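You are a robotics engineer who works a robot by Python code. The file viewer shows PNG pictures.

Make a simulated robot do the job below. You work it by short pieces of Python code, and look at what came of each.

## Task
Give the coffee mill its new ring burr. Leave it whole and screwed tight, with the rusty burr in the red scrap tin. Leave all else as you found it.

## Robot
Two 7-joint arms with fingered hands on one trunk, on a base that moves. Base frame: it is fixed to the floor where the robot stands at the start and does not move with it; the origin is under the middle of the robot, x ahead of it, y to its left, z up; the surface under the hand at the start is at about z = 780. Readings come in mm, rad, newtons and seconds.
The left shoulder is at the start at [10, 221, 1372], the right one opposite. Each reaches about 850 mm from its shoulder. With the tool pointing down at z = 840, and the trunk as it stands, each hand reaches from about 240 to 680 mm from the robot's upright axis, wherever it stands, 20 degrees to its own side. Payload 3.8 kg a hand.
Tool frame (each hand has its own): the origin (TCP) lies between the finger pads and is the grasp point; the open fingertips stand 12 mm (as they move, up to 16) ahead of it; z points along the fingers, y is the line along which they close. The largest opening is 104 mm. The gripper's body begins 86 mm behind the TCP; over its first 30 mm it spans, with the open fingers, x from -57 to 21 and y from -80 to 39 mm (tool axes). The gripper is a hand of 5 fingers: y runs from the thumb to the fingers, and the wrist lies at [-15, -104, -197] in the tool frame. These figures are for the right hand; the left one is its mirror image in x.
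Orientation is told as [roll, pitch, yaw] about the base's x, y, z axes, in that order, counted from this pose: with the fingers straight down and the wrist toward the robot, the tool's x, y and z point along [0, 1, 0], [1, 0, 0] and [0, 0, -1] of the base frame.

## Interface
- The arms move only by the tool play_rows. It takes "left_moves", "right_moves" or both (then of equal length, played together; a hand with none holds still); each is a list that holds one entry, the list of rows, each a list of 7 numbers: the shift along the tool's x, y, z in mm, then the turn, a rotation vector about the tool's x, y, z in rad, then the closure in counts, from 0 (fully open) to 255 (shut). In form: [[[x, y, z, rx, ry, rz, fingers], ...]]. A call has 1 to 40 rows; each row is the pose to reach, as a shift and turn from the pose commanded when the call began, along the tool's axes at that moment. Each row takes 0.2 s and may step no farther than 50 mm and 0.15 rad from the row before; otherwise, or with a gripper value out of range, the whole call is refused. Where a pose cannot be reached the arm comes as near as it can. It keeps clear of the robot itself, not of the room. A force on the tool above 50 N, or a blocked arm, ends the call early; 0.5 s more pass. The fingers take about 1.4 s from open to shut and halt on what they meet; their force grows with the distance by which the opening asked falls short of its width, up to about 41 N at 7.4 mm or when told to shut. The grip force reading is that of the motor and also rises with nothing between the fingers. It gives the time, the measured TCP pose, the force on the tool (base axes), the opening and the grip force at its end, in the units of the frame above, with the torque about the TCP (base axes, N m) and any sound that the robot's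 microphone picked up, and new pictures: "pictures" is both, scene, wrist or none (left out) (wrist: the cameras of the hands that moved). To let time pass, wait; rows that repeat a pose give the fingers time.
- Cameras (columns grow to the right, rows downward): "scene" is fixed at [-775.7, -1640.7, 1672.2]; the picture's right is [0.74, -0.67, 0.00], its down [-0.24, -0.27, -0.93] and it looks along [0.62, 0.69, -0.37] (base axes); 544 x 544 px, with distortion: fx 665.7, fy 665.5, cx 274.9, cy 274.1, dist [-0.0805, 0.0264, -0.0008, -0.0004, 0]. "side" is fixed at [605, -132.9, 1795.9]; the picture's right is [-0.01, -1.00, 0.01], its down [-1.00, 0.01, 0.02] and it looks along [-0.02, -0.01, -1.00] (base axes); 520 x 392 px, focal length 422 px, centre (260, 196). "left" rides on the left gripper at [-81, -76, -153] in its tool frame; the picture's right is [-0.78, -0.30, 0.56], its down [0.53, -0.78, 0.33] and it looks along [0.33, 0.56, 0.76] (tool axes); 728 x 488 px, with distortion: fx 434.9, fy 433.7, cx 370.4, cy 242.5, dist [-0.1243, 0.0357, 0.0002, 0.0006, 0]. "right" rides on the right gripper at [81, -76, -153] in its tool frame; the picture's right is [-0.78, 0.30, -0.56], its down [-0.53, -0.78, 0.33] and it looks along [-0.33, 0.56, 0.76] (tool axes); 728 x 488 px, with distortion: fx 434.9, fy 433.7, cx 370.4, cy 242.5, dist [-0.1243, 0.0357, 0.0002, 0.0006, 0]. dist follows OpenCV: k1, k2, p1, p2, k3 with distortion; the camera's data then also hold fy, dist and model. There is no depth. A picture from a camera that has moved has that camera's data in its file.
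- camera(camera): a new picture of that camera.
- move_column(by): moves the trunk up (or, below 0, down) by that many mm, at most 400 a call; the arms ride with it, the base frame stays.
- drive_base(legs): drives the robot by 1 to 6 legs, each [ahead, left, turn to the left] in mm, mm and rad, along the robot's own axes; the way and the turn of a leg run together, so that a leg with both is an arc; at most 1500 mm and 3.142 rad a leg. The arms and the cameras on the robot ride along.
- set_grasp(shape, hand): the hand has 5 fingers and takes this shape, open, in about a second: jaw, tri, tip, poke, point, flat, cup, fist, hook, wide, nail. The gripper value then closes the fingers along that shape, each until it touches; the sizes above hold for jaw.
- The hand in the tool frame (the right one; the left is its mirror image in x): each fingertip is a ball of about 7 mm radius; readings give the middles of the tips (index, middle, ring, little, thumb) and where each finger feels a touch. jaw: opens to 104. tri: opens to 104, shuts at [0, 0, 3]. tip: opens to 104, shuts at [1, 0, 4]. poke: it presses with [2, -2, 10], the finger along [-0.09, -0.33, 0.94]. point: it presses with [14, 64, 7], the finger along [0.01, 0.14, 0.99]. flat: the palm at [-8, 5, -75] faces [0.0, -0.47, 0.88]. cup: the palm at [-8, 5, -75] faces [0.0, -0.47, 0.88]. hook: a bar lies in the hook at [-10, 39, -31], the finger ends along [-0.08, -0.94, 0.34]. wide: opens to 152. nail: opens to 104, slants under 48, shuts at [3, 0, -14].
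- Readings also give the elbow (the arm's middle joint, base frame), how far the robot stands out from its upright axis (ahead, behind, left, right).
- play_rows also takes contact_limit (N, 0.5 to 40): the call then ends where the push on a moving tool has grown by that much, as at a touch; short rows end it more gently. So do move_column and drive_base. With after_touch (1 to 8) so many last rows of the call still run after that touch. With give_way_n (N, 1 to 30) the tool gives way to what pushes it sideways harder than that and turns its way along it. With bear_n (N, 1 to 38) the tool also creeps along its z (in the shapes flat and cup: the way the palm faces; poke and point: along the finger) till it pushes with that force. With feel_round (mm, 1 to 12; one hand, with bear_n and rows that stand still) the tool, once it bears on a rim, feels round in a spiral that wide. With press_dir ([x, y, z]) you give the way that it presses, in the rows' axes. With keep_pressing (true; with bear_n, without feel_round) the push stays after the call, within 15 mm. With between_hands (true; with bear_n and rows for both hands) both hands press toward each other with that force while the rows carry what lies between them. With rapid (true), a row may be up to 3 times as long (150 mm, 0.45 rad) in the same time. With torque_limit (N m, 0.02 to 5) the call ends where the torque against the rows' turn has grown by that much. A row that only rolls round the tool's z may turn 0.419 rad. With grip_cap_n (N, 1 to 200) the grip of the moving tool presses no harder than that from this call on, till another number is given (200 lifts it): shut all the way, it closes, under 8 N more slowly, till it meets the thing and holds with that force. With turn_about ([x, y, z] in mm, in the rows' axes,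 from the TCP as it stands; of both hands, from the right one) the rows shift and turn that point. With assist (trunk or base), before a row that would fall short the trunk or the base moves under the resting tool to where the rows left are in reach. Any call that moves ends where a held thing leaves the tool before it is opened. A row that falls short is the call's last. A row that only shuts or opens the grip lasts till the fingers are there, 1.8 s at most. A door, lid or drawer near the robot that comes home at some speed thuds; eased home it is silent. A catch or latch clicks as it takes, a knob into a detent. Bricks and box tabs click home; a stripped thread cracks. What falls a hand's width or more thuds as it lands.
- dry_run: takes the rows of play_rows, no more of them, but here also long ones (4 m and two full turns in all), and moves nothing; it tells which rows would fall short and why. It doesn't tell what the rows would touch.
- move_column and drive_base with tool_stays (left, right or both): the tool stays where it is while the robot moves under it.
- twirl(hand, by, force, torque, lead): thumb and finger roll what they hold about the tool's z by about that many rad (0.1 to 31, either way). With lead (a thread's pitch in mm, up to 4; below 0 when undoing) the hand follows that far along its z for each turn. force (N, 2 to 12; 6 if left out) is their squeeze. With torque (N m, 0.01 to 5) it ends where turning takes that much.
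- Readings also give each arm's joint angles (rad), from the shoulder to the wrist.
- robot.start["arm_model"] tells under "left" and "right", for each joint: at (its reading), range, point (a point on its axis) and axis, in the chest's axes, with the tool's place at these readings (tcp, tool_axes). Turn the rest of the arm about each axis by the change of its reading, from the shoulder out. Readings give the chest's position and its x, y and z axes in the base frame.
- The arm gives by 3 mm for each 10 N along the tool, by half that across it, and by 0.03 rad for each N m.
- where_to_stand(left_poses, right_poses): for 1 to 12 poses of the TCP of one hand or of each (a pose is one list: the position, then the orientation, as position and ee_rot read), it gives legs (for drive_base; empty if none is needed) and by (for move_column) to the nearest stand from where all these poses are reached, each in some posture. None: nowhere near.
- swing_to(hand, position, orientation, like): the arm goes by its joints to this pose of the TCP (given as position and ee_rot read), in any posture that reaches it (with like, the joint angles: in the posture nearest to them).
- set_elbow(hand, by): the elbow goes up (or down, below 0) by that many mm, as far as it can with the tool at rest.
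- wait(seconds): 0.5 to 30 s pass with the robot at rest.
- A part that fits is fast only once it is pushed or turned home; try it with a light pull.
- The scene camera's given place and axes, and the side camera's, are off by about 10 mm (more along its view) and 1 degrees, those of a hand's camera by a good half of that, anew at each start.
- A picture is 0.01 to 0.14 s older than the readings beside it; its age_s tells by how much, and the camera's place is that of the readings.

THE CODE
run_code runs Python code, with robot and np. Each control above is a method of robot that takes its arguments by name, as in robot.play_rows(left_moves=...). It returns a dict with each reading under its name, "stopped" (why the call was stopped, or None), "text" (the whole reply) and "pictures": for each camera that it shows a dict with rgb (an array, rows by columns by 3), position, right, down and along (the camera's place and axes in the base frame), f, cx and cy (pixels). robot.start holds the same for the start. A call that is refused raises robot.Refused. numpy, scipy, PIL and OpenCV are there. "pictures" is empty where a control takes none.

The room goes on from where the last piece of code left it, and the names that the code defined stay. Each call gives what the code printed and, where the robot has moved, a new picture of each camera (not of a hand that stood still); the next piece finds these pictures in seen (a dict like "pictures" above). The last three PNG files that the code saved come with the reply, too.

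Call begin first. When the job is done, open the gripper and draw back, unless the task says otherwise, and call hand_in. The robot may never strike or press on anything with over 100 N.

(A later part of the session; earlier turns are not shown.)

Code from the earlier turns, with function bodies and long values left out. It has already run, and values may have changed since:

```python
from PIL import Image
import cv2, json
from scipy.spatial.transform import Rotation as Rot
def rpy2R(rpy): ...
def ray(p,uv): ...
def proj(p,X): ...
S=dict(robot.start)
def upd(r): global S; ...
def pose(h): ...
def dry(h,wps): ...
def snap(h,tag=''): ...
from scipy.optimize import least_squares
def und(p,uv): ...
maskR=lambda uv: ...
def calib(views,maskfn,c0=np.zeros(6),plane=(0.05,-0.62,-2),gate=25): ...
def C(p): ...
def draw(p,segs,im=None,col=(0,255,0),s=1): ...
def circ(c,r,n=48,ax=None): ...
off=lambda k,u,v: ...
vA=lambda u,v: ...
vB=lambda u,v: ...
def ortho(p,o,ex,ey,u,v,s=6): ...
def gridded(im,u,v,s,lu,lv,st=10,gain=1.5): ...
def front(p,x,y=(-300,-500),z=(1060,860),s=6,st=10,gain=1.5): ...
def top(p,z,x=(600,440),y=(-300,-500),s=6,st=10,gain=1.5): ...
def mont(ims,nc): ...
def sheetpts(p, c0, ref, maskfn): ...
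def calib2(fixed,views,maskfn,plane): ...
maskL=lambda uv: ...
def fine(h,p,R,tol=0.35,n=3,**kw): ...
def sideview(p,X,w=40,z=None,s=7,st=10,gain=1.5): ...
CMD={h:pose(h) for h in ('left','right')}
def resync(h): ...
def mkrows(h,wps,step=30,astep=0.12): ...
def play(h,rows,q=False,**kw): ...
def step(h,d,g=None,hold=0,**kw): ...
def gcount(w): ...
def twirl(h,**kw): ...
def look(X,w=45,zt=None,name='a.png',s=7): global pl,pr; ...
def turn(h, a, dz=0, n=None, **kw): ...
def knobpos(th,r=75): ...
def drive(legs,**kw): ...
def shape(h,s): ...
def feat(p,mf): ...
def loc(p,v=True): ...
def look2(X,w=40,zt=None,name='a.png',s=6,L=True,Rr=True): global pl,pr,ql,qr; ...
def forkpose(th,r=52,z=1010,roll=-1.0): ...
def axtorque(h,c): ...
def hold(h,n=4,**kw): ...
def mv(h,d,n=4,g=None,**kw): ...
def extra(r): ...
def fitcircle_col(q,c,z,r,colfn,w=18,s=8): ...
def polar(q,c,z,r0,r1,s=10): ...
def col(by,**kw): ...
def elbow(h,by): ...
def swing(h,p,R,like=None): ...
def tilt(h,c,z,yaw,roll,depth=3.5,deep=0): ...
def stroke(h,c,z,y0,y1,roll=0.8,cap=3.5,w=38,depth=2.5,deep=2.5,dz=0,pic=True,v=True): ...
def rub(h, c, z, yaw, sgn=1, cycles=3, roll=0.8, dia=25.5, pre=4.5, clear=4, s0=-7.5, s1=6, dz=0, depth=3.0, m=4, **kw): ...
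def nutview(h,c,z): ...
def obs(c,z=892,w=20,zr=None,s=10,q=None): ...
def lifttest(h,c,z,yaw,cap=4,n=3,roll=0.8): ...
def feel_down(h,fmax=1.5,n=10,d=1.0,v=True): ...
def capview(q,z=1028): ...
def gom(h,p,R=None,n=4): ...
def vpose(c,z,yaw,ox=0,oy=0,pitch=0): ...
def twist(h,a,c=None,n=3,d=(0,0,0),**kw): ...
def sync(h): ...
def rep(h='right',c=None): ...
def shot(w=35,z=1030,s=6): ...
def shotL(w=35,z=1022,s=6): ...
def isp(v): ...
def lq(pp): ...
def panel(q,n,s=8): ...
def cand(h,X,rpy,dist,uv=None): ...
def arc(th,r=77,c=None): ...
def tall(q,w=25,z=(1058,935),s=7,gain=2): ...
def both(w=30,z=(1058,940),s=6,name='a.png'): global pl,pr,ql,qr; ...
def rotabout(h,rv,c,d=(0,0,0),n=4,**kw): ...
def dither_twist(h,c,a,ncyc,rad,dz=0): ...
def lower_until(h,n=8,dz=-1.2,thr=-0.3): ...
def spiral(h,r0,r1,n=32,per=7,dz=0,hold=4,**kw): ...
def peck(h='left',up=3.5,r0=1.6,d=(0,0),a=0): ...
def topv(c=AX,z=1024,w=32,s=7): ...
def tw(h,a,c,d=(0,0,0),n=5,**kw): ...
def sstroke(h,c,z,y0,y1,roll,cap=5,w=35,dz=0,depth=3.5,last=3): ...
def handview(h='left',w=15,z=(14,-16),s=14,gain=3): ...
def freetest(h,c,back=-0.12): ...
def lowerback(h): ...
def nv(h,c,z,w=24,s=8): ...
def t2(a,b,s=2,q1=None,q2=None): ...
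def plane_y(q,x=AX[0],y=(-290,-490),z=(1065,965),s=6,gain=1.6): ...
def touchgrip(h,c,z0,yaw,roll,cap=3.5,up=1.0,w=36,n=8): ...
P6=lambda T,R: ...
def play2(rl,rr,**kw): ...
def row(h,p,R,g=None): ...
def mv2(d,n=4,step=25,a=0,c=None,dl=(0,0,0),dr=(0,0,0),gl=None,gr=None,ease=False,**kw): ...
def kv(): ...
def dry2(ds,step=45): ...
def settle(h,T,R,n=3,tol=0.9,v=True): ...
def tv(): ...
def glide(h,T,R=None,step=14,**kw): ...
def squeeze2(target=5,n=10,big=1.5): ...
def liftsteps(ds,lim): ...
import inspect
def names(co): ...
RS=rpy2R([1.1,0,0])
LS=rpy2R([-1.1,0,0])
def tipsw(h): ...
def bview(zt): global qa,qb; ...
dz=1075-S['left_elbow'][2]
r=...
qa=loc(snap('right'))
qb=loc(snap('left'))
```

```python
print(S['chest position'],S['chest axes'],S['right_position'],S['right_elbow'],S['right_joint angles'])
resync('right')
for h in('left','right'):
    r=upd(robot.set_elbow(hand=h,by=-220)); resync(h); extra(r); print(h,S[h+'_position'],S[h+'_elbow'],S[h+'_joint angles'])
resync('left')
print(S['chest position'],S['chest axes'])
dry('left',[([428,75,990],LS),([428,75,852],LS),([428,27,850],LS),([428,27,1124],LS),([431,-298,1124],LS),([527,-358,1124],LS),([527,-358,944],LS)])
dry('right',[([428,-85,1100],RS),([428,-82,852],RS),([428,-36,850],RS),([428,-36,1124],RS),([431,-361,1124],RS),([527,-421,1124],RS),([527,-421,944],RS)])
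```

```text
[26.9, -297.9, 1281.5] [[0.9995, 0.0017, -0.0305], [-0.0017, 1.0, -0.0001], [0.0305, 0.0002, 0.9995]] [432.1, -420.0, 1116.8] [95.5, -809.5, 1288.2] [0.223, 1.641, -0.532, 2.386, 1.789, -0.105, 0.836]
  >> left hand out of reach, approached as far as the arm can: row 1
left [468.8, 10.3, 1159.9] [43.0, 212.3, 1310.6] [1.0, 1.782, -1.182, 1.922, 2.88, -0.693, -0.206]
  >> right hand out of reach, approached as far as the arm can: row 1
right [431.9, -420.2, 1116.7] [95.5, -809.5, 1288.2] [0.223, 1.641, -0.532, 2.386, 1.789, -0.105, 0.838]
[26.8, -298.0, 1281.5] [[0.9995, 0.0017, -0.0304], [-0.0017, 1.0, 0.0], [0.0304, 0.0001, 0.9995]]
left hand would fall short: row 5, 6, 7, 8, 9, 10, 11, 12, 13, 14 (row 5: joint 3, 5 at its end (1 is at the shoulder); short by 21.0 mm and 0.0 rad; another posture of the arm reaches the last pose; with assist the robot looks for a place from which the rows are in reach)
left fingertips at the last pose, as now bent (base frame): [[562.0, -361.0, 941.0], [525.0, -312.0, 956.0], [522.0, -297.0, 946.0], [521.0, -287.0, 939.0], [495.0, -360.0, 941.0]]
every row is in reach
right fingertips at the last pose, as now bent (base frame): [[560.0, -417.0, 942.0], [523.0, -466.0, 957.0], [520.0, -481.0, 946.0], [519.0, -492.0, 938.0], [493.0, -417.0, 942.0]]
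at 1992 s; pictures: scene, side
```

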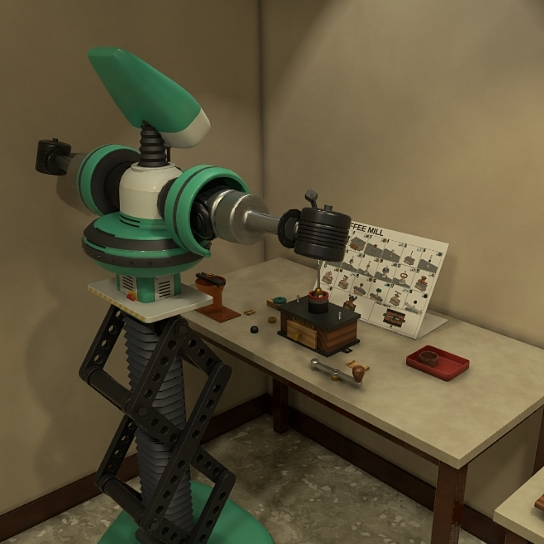

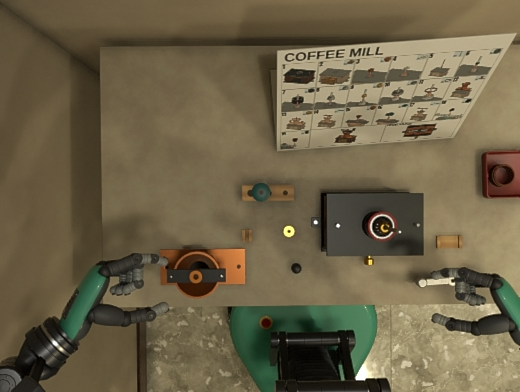

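```python
dry('left',[([540,-100,1010],LS)]); dry('right',[([450,-540,1100],RS),([525,-555,1000],RS)])
glide('left',[540,-100,1010],LS,step=18); print(S['left_joint angles'],S['left_elbow'])
glide('right',[450,-540,1100],RS,step=18); glide('right',[525,-555,1000],RS,step=18); print(S['right_joint angles'],S['right_elbow'])
for h in('left','right'):
    dz=1060-S[h+'_elbow'][2]
    if dz<-30:
        r=upd(robot.set_elbow(hand=h,by=float(dz))); extra(r)
    resync(h); print(h,S[h+'_position'],S[h+'_elbow'],S[h+'_joint angles'])
resync('left'); print(S['chest position'])
```

```text
every row is in reach
left fingertips at the last pose, as now bent (base frame): [[575.0, -103.0, 1008.0], [538.0, -54.0, 1023.0], [535.0, -39.0, 1013.0], [534.0, -29.0, 1006.0], [508.0, -102.0, 1008.0]]
right hand would fall short: row 5, 6 (row 5: joint 3, 5 at its end (1 is at the shoulder); short by 33.0 mm and 0.0 rad; another posture of the arm reaches the last pose; with assist the robot looks for a place from which the rows are in reach)
right fingertips at the last pose, as now bent (base frame): [[558.0, -551.0, 997.0], [521.0, -600.0, 1012.0], [518.0, -615.0, 1002.0], [517.0, -626.0, 994.0], [491.0, -552.0, 998.0]]
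  p [541.6, -99.2, 1009.8] Fm [0.2, -0.01, -0.02] gap 52.1 
[0.85, 1.281, -1.257, 1.733, 2.782, -0.374, -0.367] [157.1, 193.6, 1213.3]
  p [449.9, -539.2, 1099.0] Fm [-0.23, 0.06, -0.2] gap 52.1 
  >> right hand out of reach, approached as far as the arm can: row 4 (row 4: joint 3, 5 at its end (1 is at the shoulder); short by 25.0 mm and 0.0 rad)
  p [480.2, -546.1, 1059.4] Fm None gap 52.1 
[2.004, 1.618, -2.391, 1.948, 2.883, -0.457, -0.401] [81.3, -813.0, 1261.5]
left [540.3, -98.4, 1009.6] [109.2, 113.7, 1060.6] [0.089, 0.714, -0.056, 1.738, 1.649, -0.874, 0.26]
  >> right hand out of reach, approached as far as the arm can: row 1
right [480.8, -545.4, 1059.0] [80.8, -813.6, 1260.5] [2.054, 1.621, -2.438, 1.95, 2.869, -0.457, -0.391]
[27.5, -298.3, 1279.7]
at 2001 s; pictures: scene, right, left, side
```

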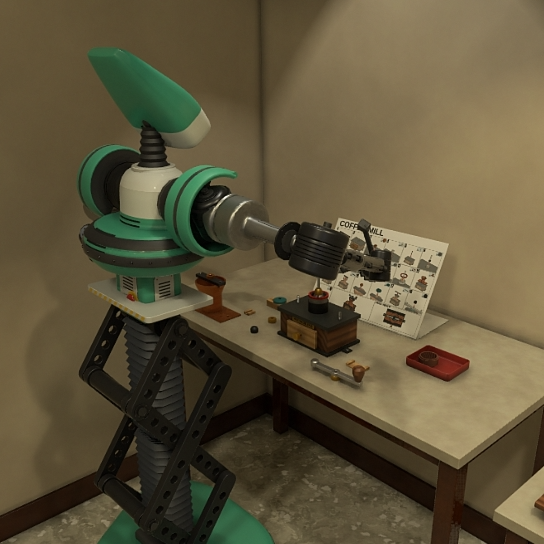

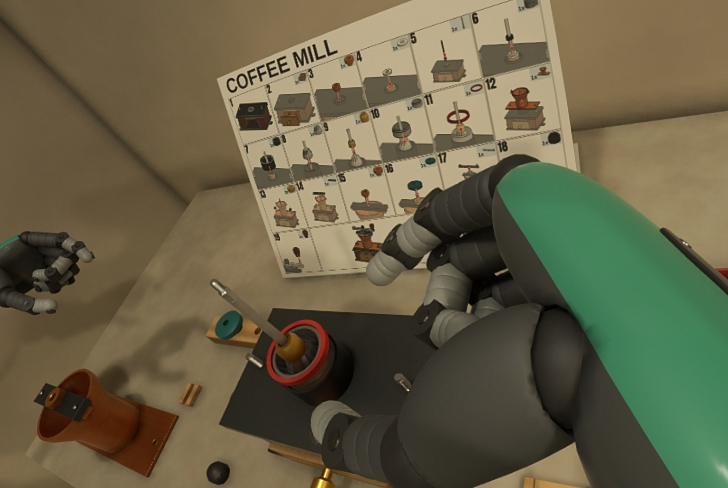

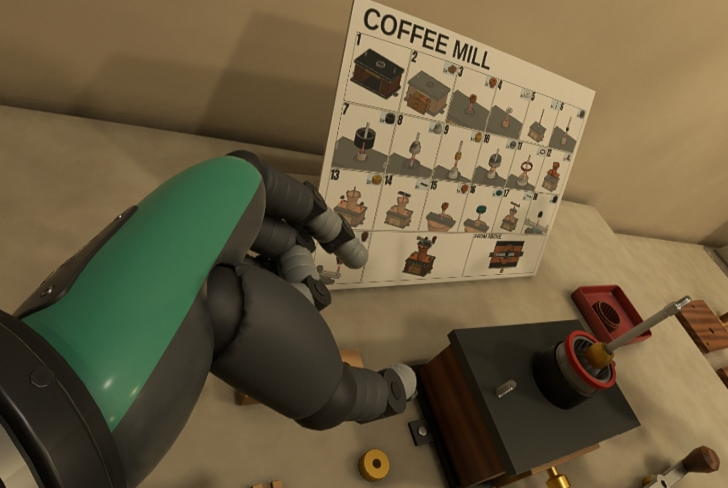

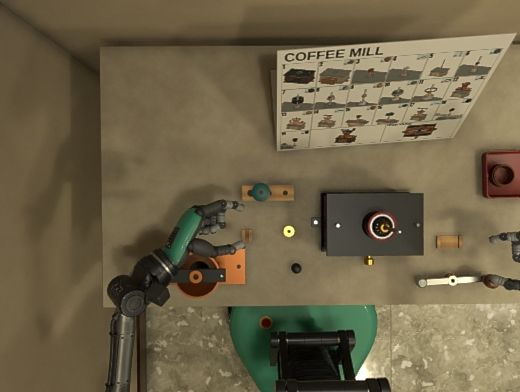

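```python
col(32,tool_stays='both')
R77=rpy2R([0.75,0,0])
dry('right',[([490,-550,1050],R77),([525,-556,993],R77)])
glide('right',[490,-550,1050],R77,step=15); glide('right',[525,-556,993],R77,step=15); print(S['right_joint angles'],S['right_elbow'])
r=upd(robot.set_elbow(hand='right',by=-220)); extra(r); resync('right'); resync('left'); print(S['right_position'],S['right_elbow'],S['right_joint angles'],S['chest position'])
```

```text
[-356.0, 101.0] [27.0, -298.6, 1284.0] None
  >> right hand out of reach, approached as far as the arm can: row 1
every row is in reach
right fingertips at the last pose, as now bent (base frame): [[558.0, -554.0, 990.0], [521.0, -595.0, 1021.0], [518.0, -612.0, 1016.0], [517.0, -626.0, 1013.0], [491.0, -555.0, 991.0]]
  p [490.3, -551.2, 1050.4] Fm [0.25, -0.01, 0.08] gap 52.1 
  p [523.6, -556.2, 993.0] Fm [0.29, 0.08, 0.25] gap 52.1 
[1.756, 1.398, -2.196, 1.834, 2.368, -0.288, -0.052] [143.4, -802.7, 1277.8]
  >> right hand out of reach, approached as far as the arm can: row 1
[523.9, -556.6, 993.0] [96.3, -767.0, 1127.4] [0.028, 1.035, -0.108, 1.834, 1.545, -0.785, 0.337] [28.2, -298.0, 1282.5]
at 2010 s; pictures: scene, right, side
```

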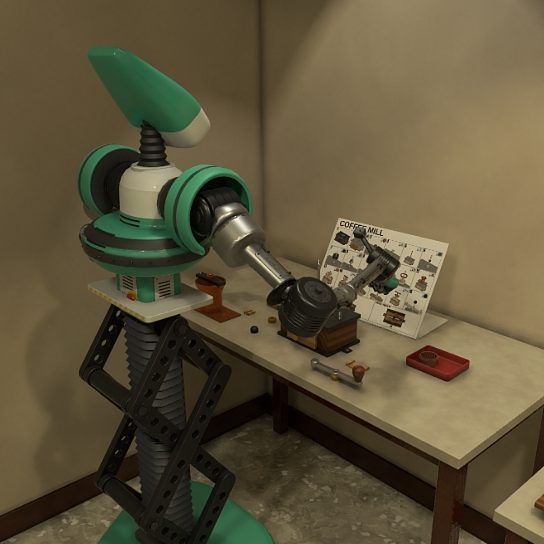

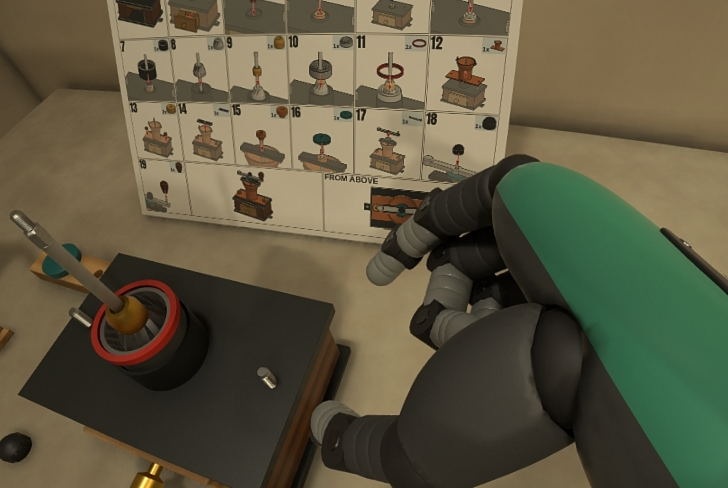

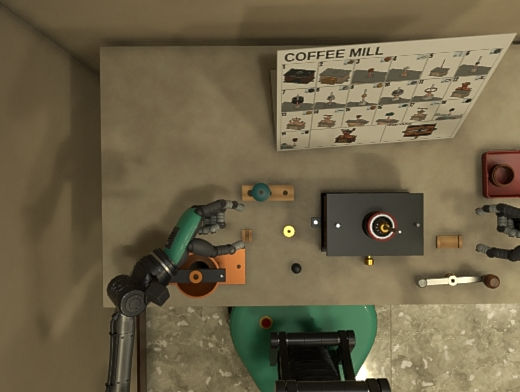

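```python
col(30,tool_stays='both')
r=upd(robot.set_elbow(hand='right',by=-70)); extra(r); resync('right'); resync('left'); print(S['right_elbow'],S['right_joint angles'])
glide('left',[470,75,1000],LS,step=18); glide('left',[428.5,75,960],LS,step=18); print(S['left_elbow'],S['left_joint angles'])
glide('right',[530,-540,1110],RS,step=18); print(S['right_elbow'],S['right_joint angles'])
glide('right',[500,-200,1115],RS,step=18); print(S['right_elbow'],S['right_joint angles'])
glide('right',[428,-85,1090],RS,step=18); glide('right',[428,-84,960],RS,step=18); print(S['right_elbow'],S['right_joint angles'])
dry('left',[([428,75,852],LS),([428,27,850],LS),([428,27,1124],LS),([527,-130,1124],LS),([527,-358,1124],LS),([527,-358,944],LS)])
dry('right',[([428,-82,852],RS),([428,-36,850],RS),([428,-36,1124],RS),([527,-193,1124],RS),([527,-421,1124],RS),([527,-421,944],RS)])
print(S['chest position'])
```

```text
[-383.0, 73.0] [24.3, -297.9, 1310.3] None
[94.6, -682.3, 1074.7] [0.021, 0.604, 0.122, 1.765, 1.264, -1.093, 0.192]
  p [468.8, 74.4, 1001.6] Fm [0.11, 0.0, -0.24] gap 52.1 
  p [428.8, 74.7, 960.1] Fm [-0.22, -0.02, -0.01] gap 52.1 
[27.9, 124.1, 1100.5] [-0.272, 0.716, 0.368, 1.447, 1.99, -1.204, -0.291]
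  p [529.6, -540.5, 1109.3] Fm [0.08, -0.21, 0.27] gap 52.1 
[115.1, -685.6, 1077.3] [0.119, 0.583, 0.23, 1.799, 1.52, -1.211, 0.372]
  p [497.8, -198.5, 1113.9] Fm [-0.36, 0.41, 0.36] gap 52.1 
[163.6, -562.1, 1041.9] [0.279, 0.201, -0.546, 2.03, 0.56, -0.944, 1.093]
  p [425.9, -84.6, 1088.1] Fm [0.01, 0.09, 0.23] gap 52.1 
  p [426.4, -85.5, 959.3] Fm [0.04, -0.09, 0.13] gap 52.1 
[137.0, -542.1, 1027.6] [0.211, 0.155, -0.979, 1.698, 0.005, -0.492, 1.536]
left hand would fall short: row 27 (row 27: the arm would meet the other arm; short by 44.0 mm and 0.0 rad; the last pose is in reach with the trunk moved by -50.0 mm; with assist the robot looks for a place from which the rows are in reach)
left fingertips at the last pose, as now bent (base frame): [[560.0, -362.0, 941.0], [523.0, -312.0, 956.0], [520.0, -298.0, 946.0], [519.0, -288.0, 939.0], [493.0, -361.0, 942.0]]
every row is in reach
right fingertips at the last pose, as now bent (base frame): [[561.0, -418.0, 942.0], [524.0, -467.0, 958.0], [521.0, -482.0, 947.0], [520.0, -494.0, 939.0], [494.0, -419.0, 943.0]]
[23.2, -298.0, 1313.2]
at 2027 s; pictures: scene, right, left, side
```

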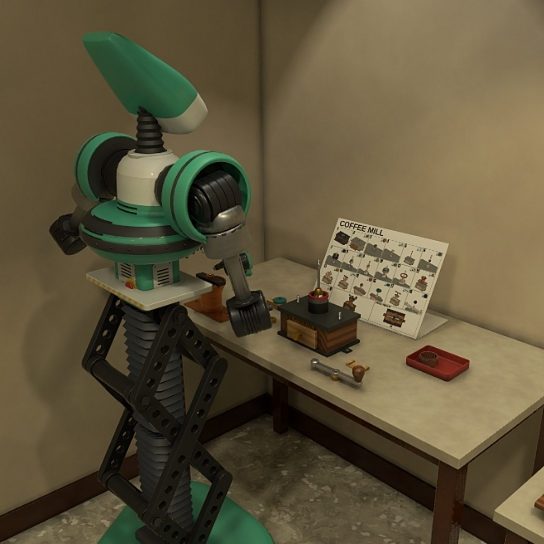

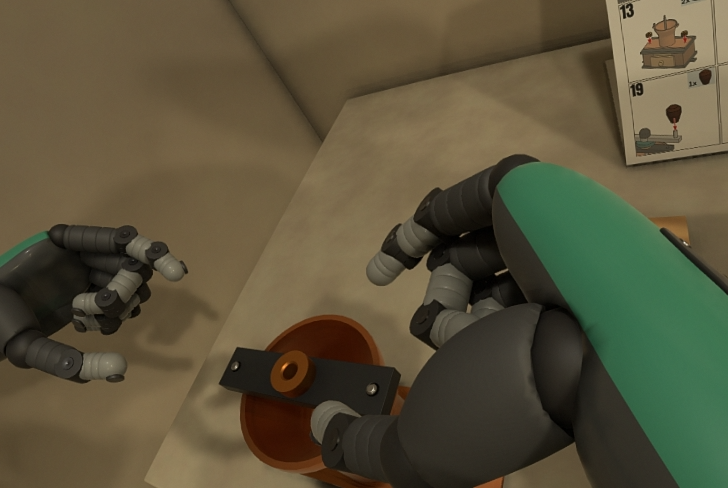

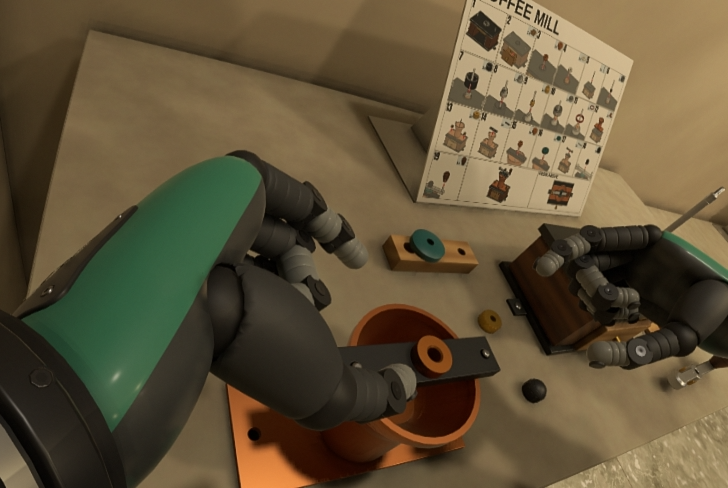

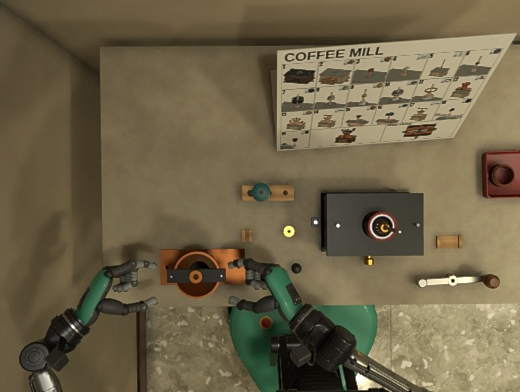

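```python
def go2(pl_,pr_,step=12,n=3,ease=True):
    dl=np.array(pl_,float)-CMD['left'][0]; dr=np.array(pr_,float)-CMD['right'][0]; d=(dl+dr)/2
    m=max(np.linalg.norm(dl),np.linalg.norm(dr)); nd=np.linalg.norm(d)
    if nd<1e-3: d=np.array([0,0,1e-3]); nd=1e-3
    return mv2(d,n=n,step=step*nd/max(m,1e-3),dl=dl-d,dr=dr-d,ease=ease)
go2([428.4,72,858],[427.9,-80,858])
go2([428.4,45,850],[427.9,-54,850],step=6)
go2([428.4,34,850],[427.9,-43,850],step=4)
r=squeeze2(4.3,n=10,big=1.3)
```

```text
L [426.3, 72.0, 858.4] [0.2, -0.06, 0.16] 52.1  R [427.7, -80.4, 857.9] [0.32, 0.4, -0.7] 52.1 
  L [428.0, 45.1, 850.0] [0.4, -0.04, 0.01] 52.1  R [426.7, -54.7, 849.9] [-0.19, -0.43, 0.02] 52.1 
  L [428.4, 33.5, 849.1] [0.04, -0.16, -0.34] 52.1  R [427.5, -44.4, 849.3] [0.41, 0.22, -0.02] 52.1 
  L [428.6, 33.6, 849.3] [0.03, 0.19, -0.13] 52.1  R [427.4, -44.6, 849.2] [0.03, 0.3, 0.02] 52.1 
  L [429.3, 32.1, 850.6] [-0.02, -0.29, -0.39] 52.1  R [427.0, -41.5, 850.2] [0.42, 0.03, -0.44] 52.1 
  L [428.3, 31.2, 850.5] [0.58, -0.21, 0.0] 52.0  R [427.4, -41.2, 849.9] [0.09, -0.35, -0.09] 52.1 
  L [428.0, 30.5, 851.2] [-0.56, 0.77, -0.06] 52.1  R [427.5, -38.5, 849.6] [0.37, 0.33, 0.09] 52.1 
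  L [428.8, 28.4, 849.7] [-0.28, 0.89, -0.18] 53.1  R [427.5, -38.8, 849.4] [0.14, 0.45, -0.12] 52.1 
  L [427.2, 28.7, 850.0] [-0.13, 1.52, 0.16] 51.0  R [427.2, -37.1, 850.3] [-0.16, -0.07, -0.03] 52.4 
  L [429.0, 27.1, 848.1] [-0.31, 2.74, -0.2] 51.4  R [428.0, -34.7, 850.8] [0.33, -1.0, -0.32] 53.4 
  L [428.6, 25.9, 848.9] [0.07, 3.22, -0.07] 52.2  R [427.2, -34.7, 850.0] [-0.29, -2.08, -1.02] 53.8 
  L [428.5, 23.7, 851.2] [-0.29, 4.07, -0.04] 52.6  R [427.6, -34.2, 849.3] [-0.03, -3.53, -1.4] 53.3 
  L [428.9, 24.7, 850.0] [-0.06, 4.72, 0.03] 52.6  R [427.4, -33.9, 848.9] [-0.33, -4.7, -1.55] 53.8 
[[-2.6, 28.1, 5.0], None, None, None, [-2.1, -31.2, 5.1]] [[3.3, 29.5, 4.9], None, None, None, [2.3, -29.8, 5.8]]
at 2041 s; pictures: scene, right, left, side
```

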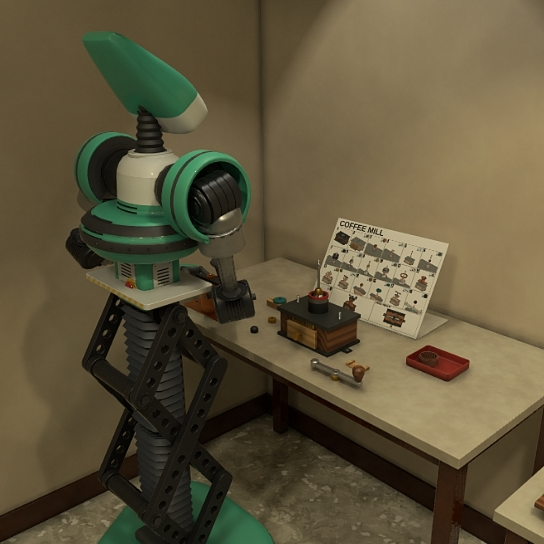

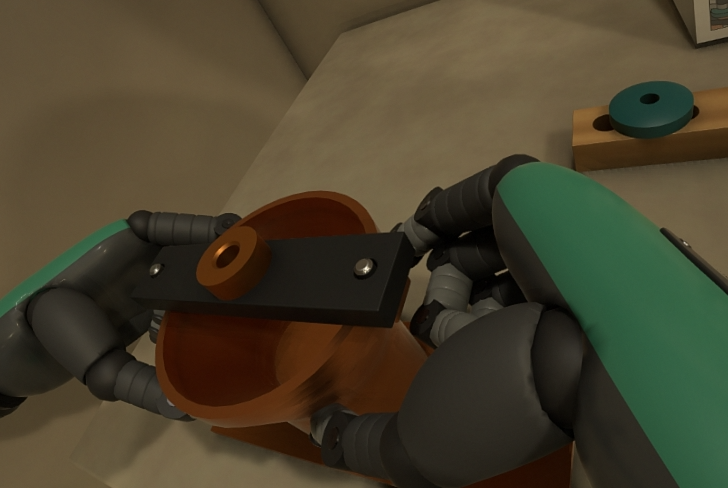

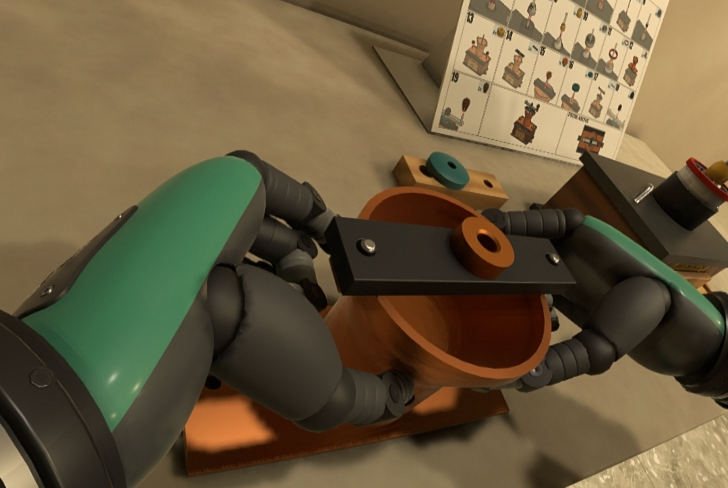

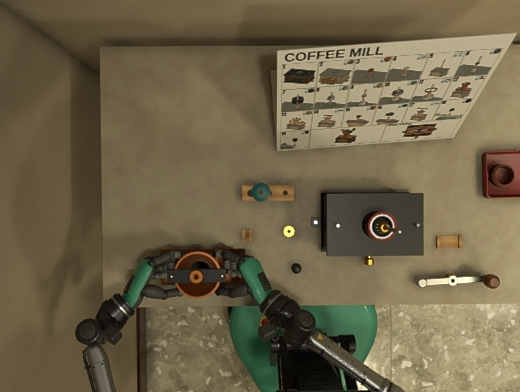

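```python
ref_l=loc(snap('left')); ref_r=loc(snap('right')); ref_tcp=(pose('left')[0]+pose('right')[0])/2
for d in (2,2,2,3):
    r=mv2([0,0,d],n=4,step=6)
print(S['left_touch'],S['right_touch'])
ok=liftsteps([6,15],9); print(ok)
```

```text
left n 599 E [-0.35 -0.51  0.39] rot [-0.78  0.43 -1.54] tcp [429.25  25.21 849.61]
few 6
  L [429.6, 24.5, 850.7] [-0.14, 4.29, -1.1] 53.0  R [427.9, -33.9, 849.7] [0.09, -4.67, -3.01] 53.3 
  L [429.3, 23.3, 852.7] [0.22, 5.12, -2.67] 52.9  R [428.2, -33.1, 850.9] [-0.01, -5.04, -2.98] 53.5 
  L [428.4, 24.2, 854.2] [0.11, 4.91, -3.56] 52.9  R [427.8, -34.1, 852.9] [-0.12, -5.15, -3.29] 52.8 
  L [428.3, 22.5, 857.6] [0.23, 4.46, -3.31] 53.1  R [428.2, -33.1, 856.5] [-0.61, -4.55, -3.08] 52.5 
[[-2.6, 28.8, 5.1], None, None, None, [-2.2, -31.2, 6.2]] [[2.8, 29.9, 4.5], None, None, None, [3.2, -29.8, 4.8]]
  L [428.7, 24.2, 863.9] [0.26, 5.0, -3.04] 53.0  R [430.5, -33.3, 862.9] [-0.17, -4.92, -2.98] 52.4 
  L [428.2, 23.7, 878.5] [0.26, 5.03, -3.1] 53.0  R [429.4, -32.4, 878.3] [-0.62, -5.13, -3.0] 51.1 
True
at 2048 s; pictures: scene, right, left, side
```

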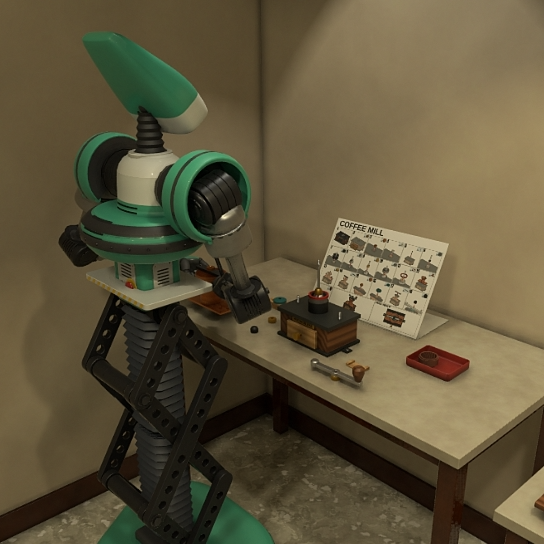

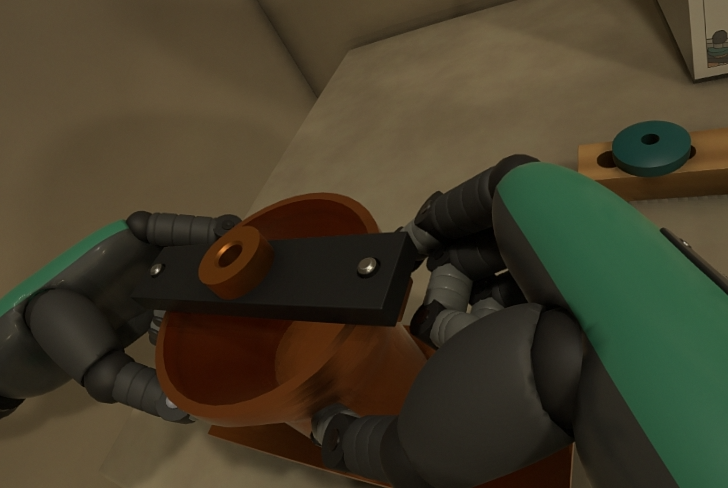

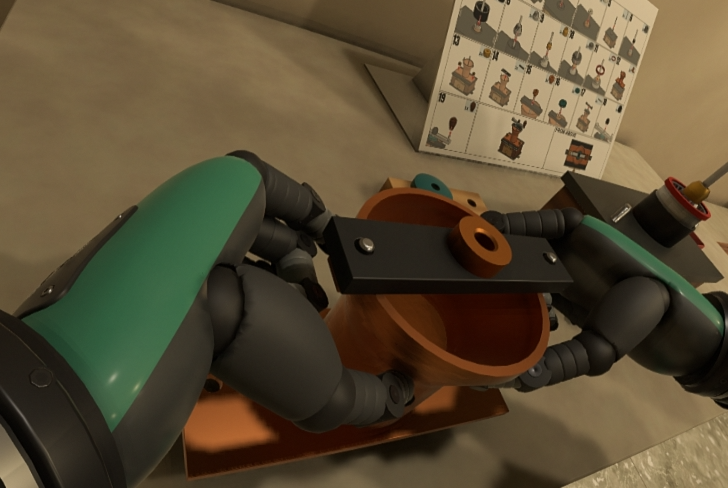

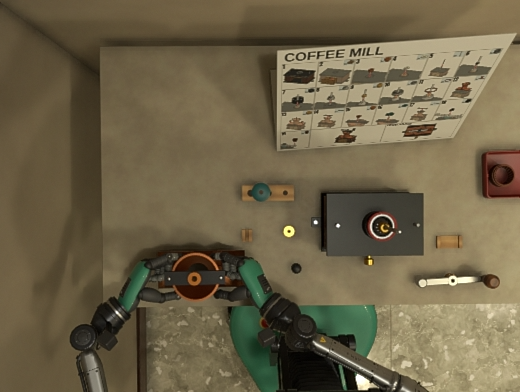

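```python
def okh(r,lo=3,hi=9):
    fl,fr=r['left_mean force'],r['right_mean force']
    return fl is not None and lo<fl[1]<hi and lo<-fr[1]<hi and -8<fl[2]+fr[2]<-4.8 and not r['stopped'] and 'out of reach' not in r['text']
def mid(): return (CMD['left'][0]+CMD['right'][0])/2
dry2([(0,0,246),(98,-155,0),(0,-230,0),(0,0,-180)])
for tgt in ([428.5,-4.5,1000],[428.5,-4.5,1124],[527,-160,1124],[527,-280,1124],[526.8,-389.5,1124]):
    r=mv2(np.array(tgt)-mid(),step=9,n=4,ease=True)
    if not okh(r): print('halt'); break
print(S['left_elbow'],S['right_elbow'],S['left_joint angles'],S['right_joint angles'])
dry2([(0,0,-182)])
```

```text
every row is in reach
left fingertips at the last pose, as now bent (base frame): [[560.0, -366.0, 942.0], [523.0, -314.0, 960.0], [520.0, -300.0, 950.0], [519.0, -289.0, 942.0], [491.0, -365.0, 942.0]]
right fingertips at the last pose, as now bent (base frame): [[560.0, -413.0, 943.0], [523.0, -462.0, 960.0], [520.0, -476.0, 949.0], [519.0, -488.0, 941.0], [492.0, -414.0, 945.0]]
  L [428.1, 23.4, 1000.2] [0.32, 5.35, -3.17] 53.3  R [428.4, -33.3, 999.9] [-0.37, -5.38, -3.07] 52.2 
  L [430.4, 23.3, 1122.6] [-0.65, 5.58, -3.24] 53.4  R [429.3, -32.0, 1122.8] [0.12, -5.71, -3.01] 52.1 
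  L [528.7, -131.4, 1122.9] [0.3, 6.71, -3.22] 53.4  R [528.5, -187.6, 1123.3] [0.41, -6.52, -3.21] 52.5 
  L [528.9, -252.7, 1124.1] [-0.1, 5.86, -3.33] 53.4  R [526.2, -307.7, 1123.2] [-0.42, -5.68, -3.18] 52.5 
  L [528.5, -361.9, 1123.7] [0.14, 4.66, -3.54] 53.5  R [527.2, -417.6, 1124.3] [0.0, -4.96, -3.23] 52.1 
[201.5, 33.3, 1078.8] [161.1, -789.9, 1257.1] [0.464, 0.436, -0.632, 1.981, 0.733, -0.834, 1.222] [0.977, 1.279, -1.227, 2.007, 1.869, -0.269, 0.681]
every row is in reach
left fingertips at the last pose, as now bent (base frame): [[560.0, -366.0, 940.0], [523.0, -311.0, 959.0], [522.0, -297.0, 949.0], [520.0, -287.0, 940.0], [491.0, -365.0, 940.0]]
right fingertips at the last pose, as now bent (base frame): [[559.0, -412.0, 942.0], [522.0, -462.0, 957.0], [519.0, -476.0, 947.0], [518.0, -488.0, 939.0], [492.0, -413.0, 943.0]]
at 2068 s; pictures: scene, right, left, side
```

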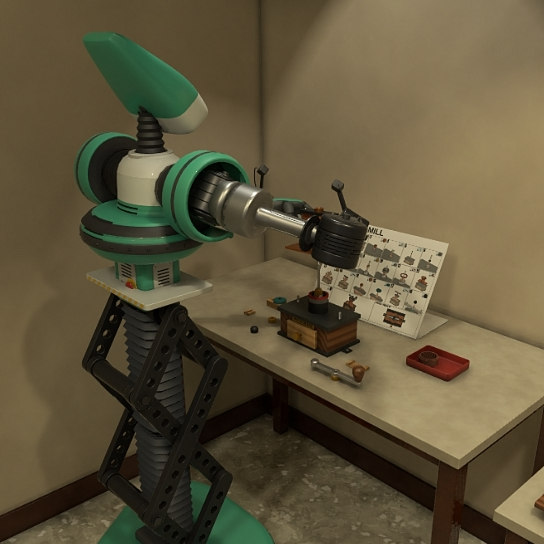

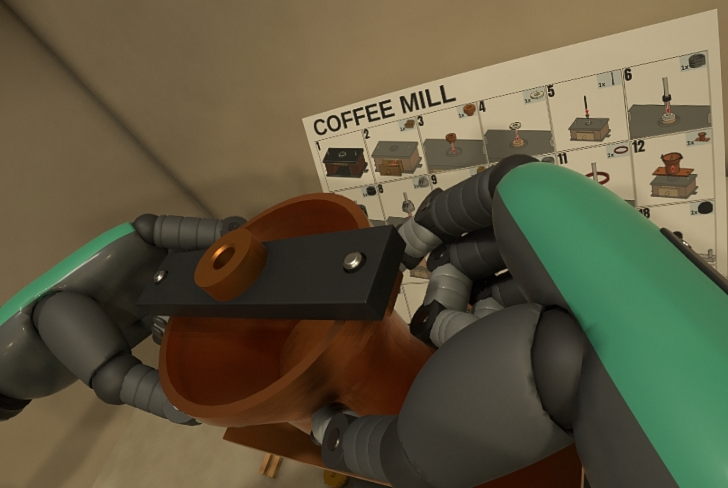

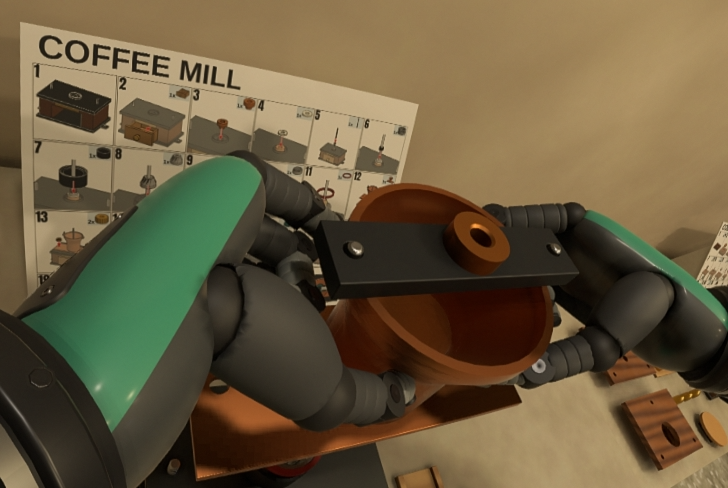

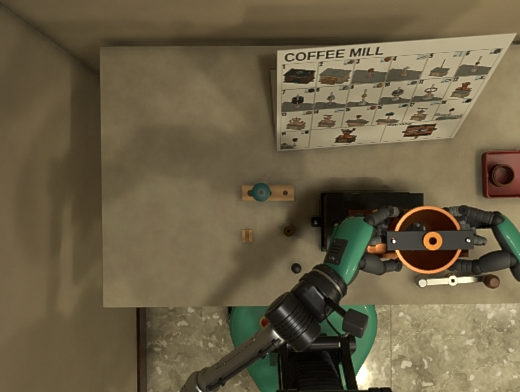

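```python
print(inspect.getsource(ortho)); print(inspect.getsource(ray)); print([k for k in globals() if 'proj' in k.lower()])
cur_l=loc(snap('left')); cur_r=loc(snap('right'))
Image.fromarray(np.vstack([top(ref_l,891,(460,395),(70,-80),8),top(ref_r,891,(460,395),(70,-80),8)])).save('/tmp/a.png')
```

```text
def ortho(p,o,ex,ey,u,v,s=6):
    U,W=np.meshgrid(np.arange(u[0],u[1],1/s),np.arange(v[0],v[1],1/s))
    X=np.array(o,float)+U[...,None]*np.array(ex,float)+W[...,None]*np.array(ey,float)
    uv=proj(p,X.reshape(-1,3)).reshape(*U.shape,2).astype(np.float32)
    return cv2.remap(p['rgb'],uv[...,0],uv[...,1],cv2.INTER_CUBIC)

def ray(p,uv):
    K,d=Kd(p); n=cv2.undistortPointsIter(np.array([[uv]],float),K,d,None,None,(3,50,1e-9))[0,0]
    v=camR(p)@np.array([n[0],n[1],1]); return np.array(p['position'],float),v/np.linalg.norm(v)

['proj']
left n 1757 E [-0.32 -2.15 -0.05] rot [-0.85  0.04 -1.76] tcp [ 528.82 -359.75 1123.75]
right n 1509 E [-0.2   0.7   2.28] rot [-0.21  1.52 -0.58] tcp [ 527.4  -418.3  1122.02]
at 2068 s; pictures: a.png
```

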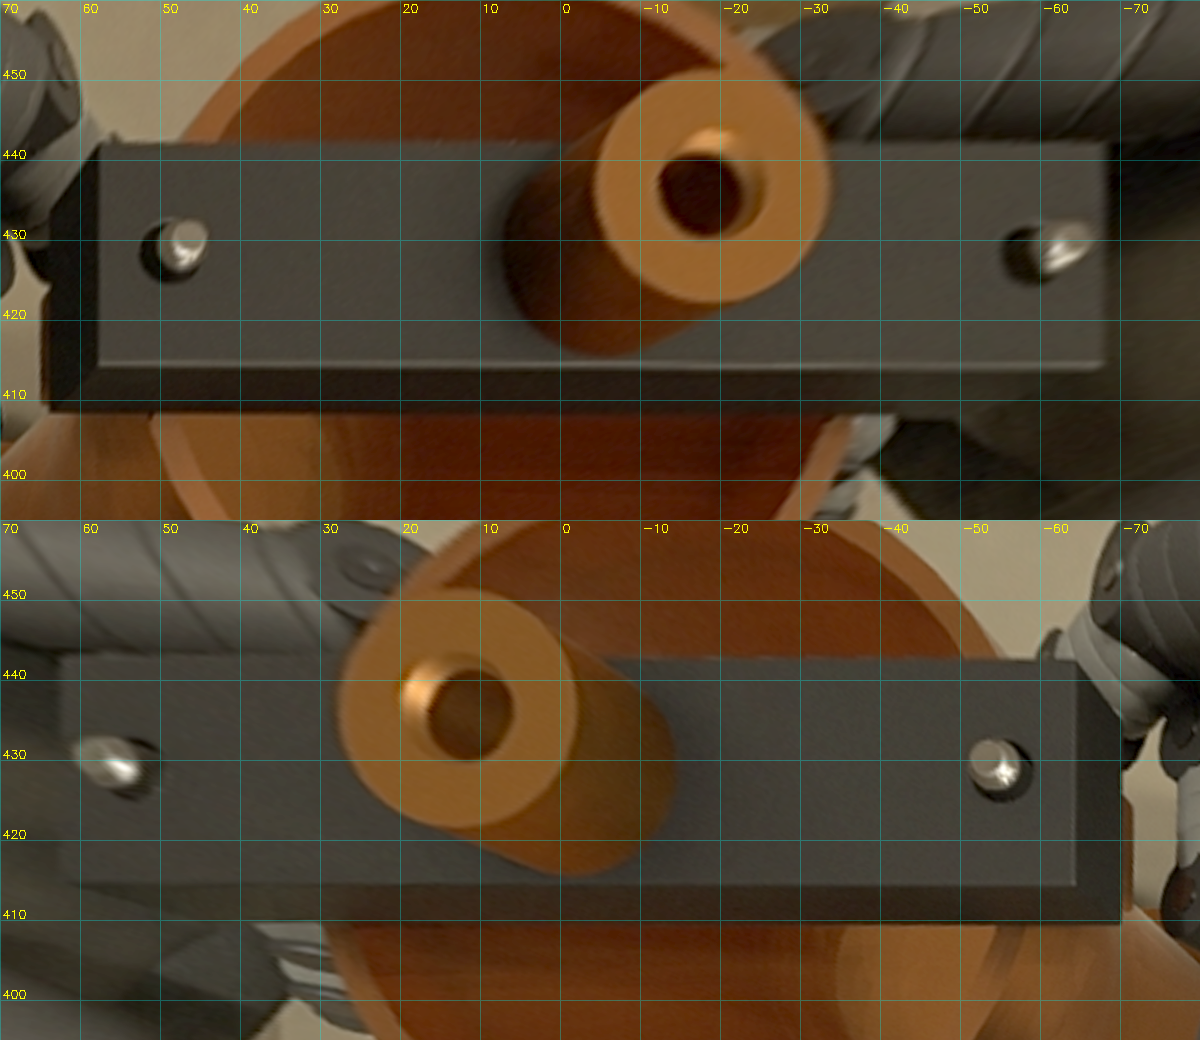

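```python
from scipy.ndimage import map_coordinates, gaussian_filter
HD=dict(bw=14.0,bl=62.0,zb=112.0,zbb=102.0,rb=13.2,zt=120.0,ro=50.0,ri=46.0,zr=102.0,pw=42.0,plen=100.0,pt=4.0)
def hmodel(h,D):
    sg=1 if h=='left' else -1; out=[]
    def line(a,b,n):
        a=np.array(a,float);b=np.array(b,float)
        for s in np.linspace(0,1,n): out.append((a+(b-a)*s,(b-a)/np.linalg.norm(b-a)))
    def arc(r,z,a0,a1,n):
        for a in np.radians(np.linspace(a0,a1,n)): out.append((np.array([r*np.cos(a),sg*r*np.sin(a),z]),np.array([-np.sin(a),sg*np.cos(a),0])))
    line([D['bw'],sg*45,D['zb']],[D['bw'],sg*8,D['zb']],8)
    line([-D['bw'],sg*55,D['zb']],[-D['bw'],sg*-20,D['zb']],8)
    line([-D['bw'],sg*42,D['zbb']],[-D['bw'],sg*-35,D['zbb']],12)
    line([-10,sg*D['bl'],D['zb']],[10,sg*D['bl'],D['zb']],5)
    arc(D['rb'],D['zt'],60,300,20)
    arc(D['ro'],D['zr'],5,45,6); arc(D['ri'],D['zr'],-10,50,6)
    arc(D['ri'],D['zr'],125,235,12); arc(D['ro'],D['zr'],125,160,5); arc(D['ro'],D['zr'],200,235,5)
    if h=='left':
        line([-D['pw'],95,0],[-D['pw'],-92,0],24); line([-38,D['plen'],D['pt']],[-12,D['plen'],D['pt']],8); line([-39,-D['plen'],D['pt']],[-26,-D['plen'],D['pt']],5)
    else:
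        line([-D['pw'],95,0],[-D['pw'],10,0],14); line([-39,D['plen'],D['pt']],[-32,D['plen'],D['pt']],3); line([-10,-D['plen'],D['pt']],[5,-D['plen'],D['pt']],5)
    return np.array([o[0] for o in out]),np.array([o[1] for o in out])
def hw(x,Pm):
    Rm=Rot.from_rotvec(x[3:6]).as_matrix(); return (Pm-[0,0,60])@Rm.T+[0,0,60]+x[:3]
def hsearch(q,x,D,rad):
    Pm,Tm=hmodel(q['h'],D); uv=proj(q,hw(x,Pm)); t=proj(q,hw(x,Pm+Tm))-uv; t/=np.linalg.norm(t,axis=1)[:,None]; n=np.c_[-t[:,1],t[:,0]]
    im=q.setdefault('sm',gaussian_filter(np.sqrt(q['rgb'].astype(float)),(0.6,0.6,0))); ss=np.arange(-rad,rad+.01,0.2); prof=0
    for k in (-2,-1,0,1,2):
        pts=uv[:,None]+n[:,None]*ss[None,:,None]+t[:,None]*k
        prof=prof+np.stack([map_coordinates(im[...,c_],[pts[...,1],pts[...,0]],order=1,mode='nearest') for c_ in range(3)],-1)
    g=np.linalg.norm(np.gradient(prof,axis=1),axis=2)*np.exp(-0.5*(ss/rad)**2); i=g.argmax(1)
    ok=(i>0)&(i<len(ss)-1)&(uv[:,1]<484)&(g.max(1)>0.12)
    return uv+n*ss[i][:,None],n,ok
def hfit(q,x0,D=None,rads=(10,7,5,3,2.5),draw=False):
    D=D or HD; x=np.array(x0,float)
    for rad in rads:
        e,n,ok=hsearch(q,x,D,rad); Pm=hmodel(q['h'],D)[0]
        f=lambda x:np.sum((proj(q,hw(x,Pm))-e)*n,1)[ok]
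        x=least_squares(f,x,loss='cauchy',f_scale=max(0.5,rad/4),x_scale=[1,1,1,.01,.01,.01]).x
    res=f(x); b=hw(x,np.array([[0,0,0],[0,0,D['zt']],[0,85,0],[0,-85,0.]]))
    print(q['h'],'bottom',b[0].round(1),'bush',b[1].round(1),'holes',b[2].round(1),b[3].round(1),'rot',(x[3:]*1e3).round(0),'med %.2f'%np.median(abs(res)),(abs(res)<1).sum(),'/',len(ok))
    return x
def hdraw(q,x,D=None):
    im=cv2.resize((255*(q['rgb']/255.)**0.7).astype(np.uint8)[160:488,120:620],None,fx=2.4,fy=2.4,interpolation=cv2.INTER_CUBIC)
    for u in proj(q,hw(x,hmodel(q['h'],D or HD)[0])): cv2.circle(im,(int(round((u[0]-120+.5)*2.4-.5)),int(round((u[1]-160+.5)*2.4-.5))),2,(0,255,255),-1)
    return im
ref_l['h']='left'; ref_r['h']='right'; cur_l['h']='left'; cur_r['h']='right'
x0=np.array([428.4,-3.5,780,0,0,0.002])
xl=hfit(ref_l,x0,rads=(5,3,2.5)); xr=hfit(ref_r,x0,rads=(5,3,2.5))
Image.fromarray(np.vstack([hdraw(ref_l,xl),hdraw(ref_r,xr)])).save('/tmp/a.png')
```

```text
left bottom [426.5  -3.2 780.2] bush [427.1  -3.4 900.2] holes [427.   81.8 780.3] [426.1 -88.2 780.1] rot [ 1.  4. -5.] med 0.26 94 / 124
right bottom [427.2  -4.6 781.2] bush [426.9  -4.  901.2] holes [427.4  80.4 780.8] [427.1 -89.6 781.6] rot [-5. -3. -2.] med 0.44 73 / 109
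at 2068 s; pictures: a.png
```

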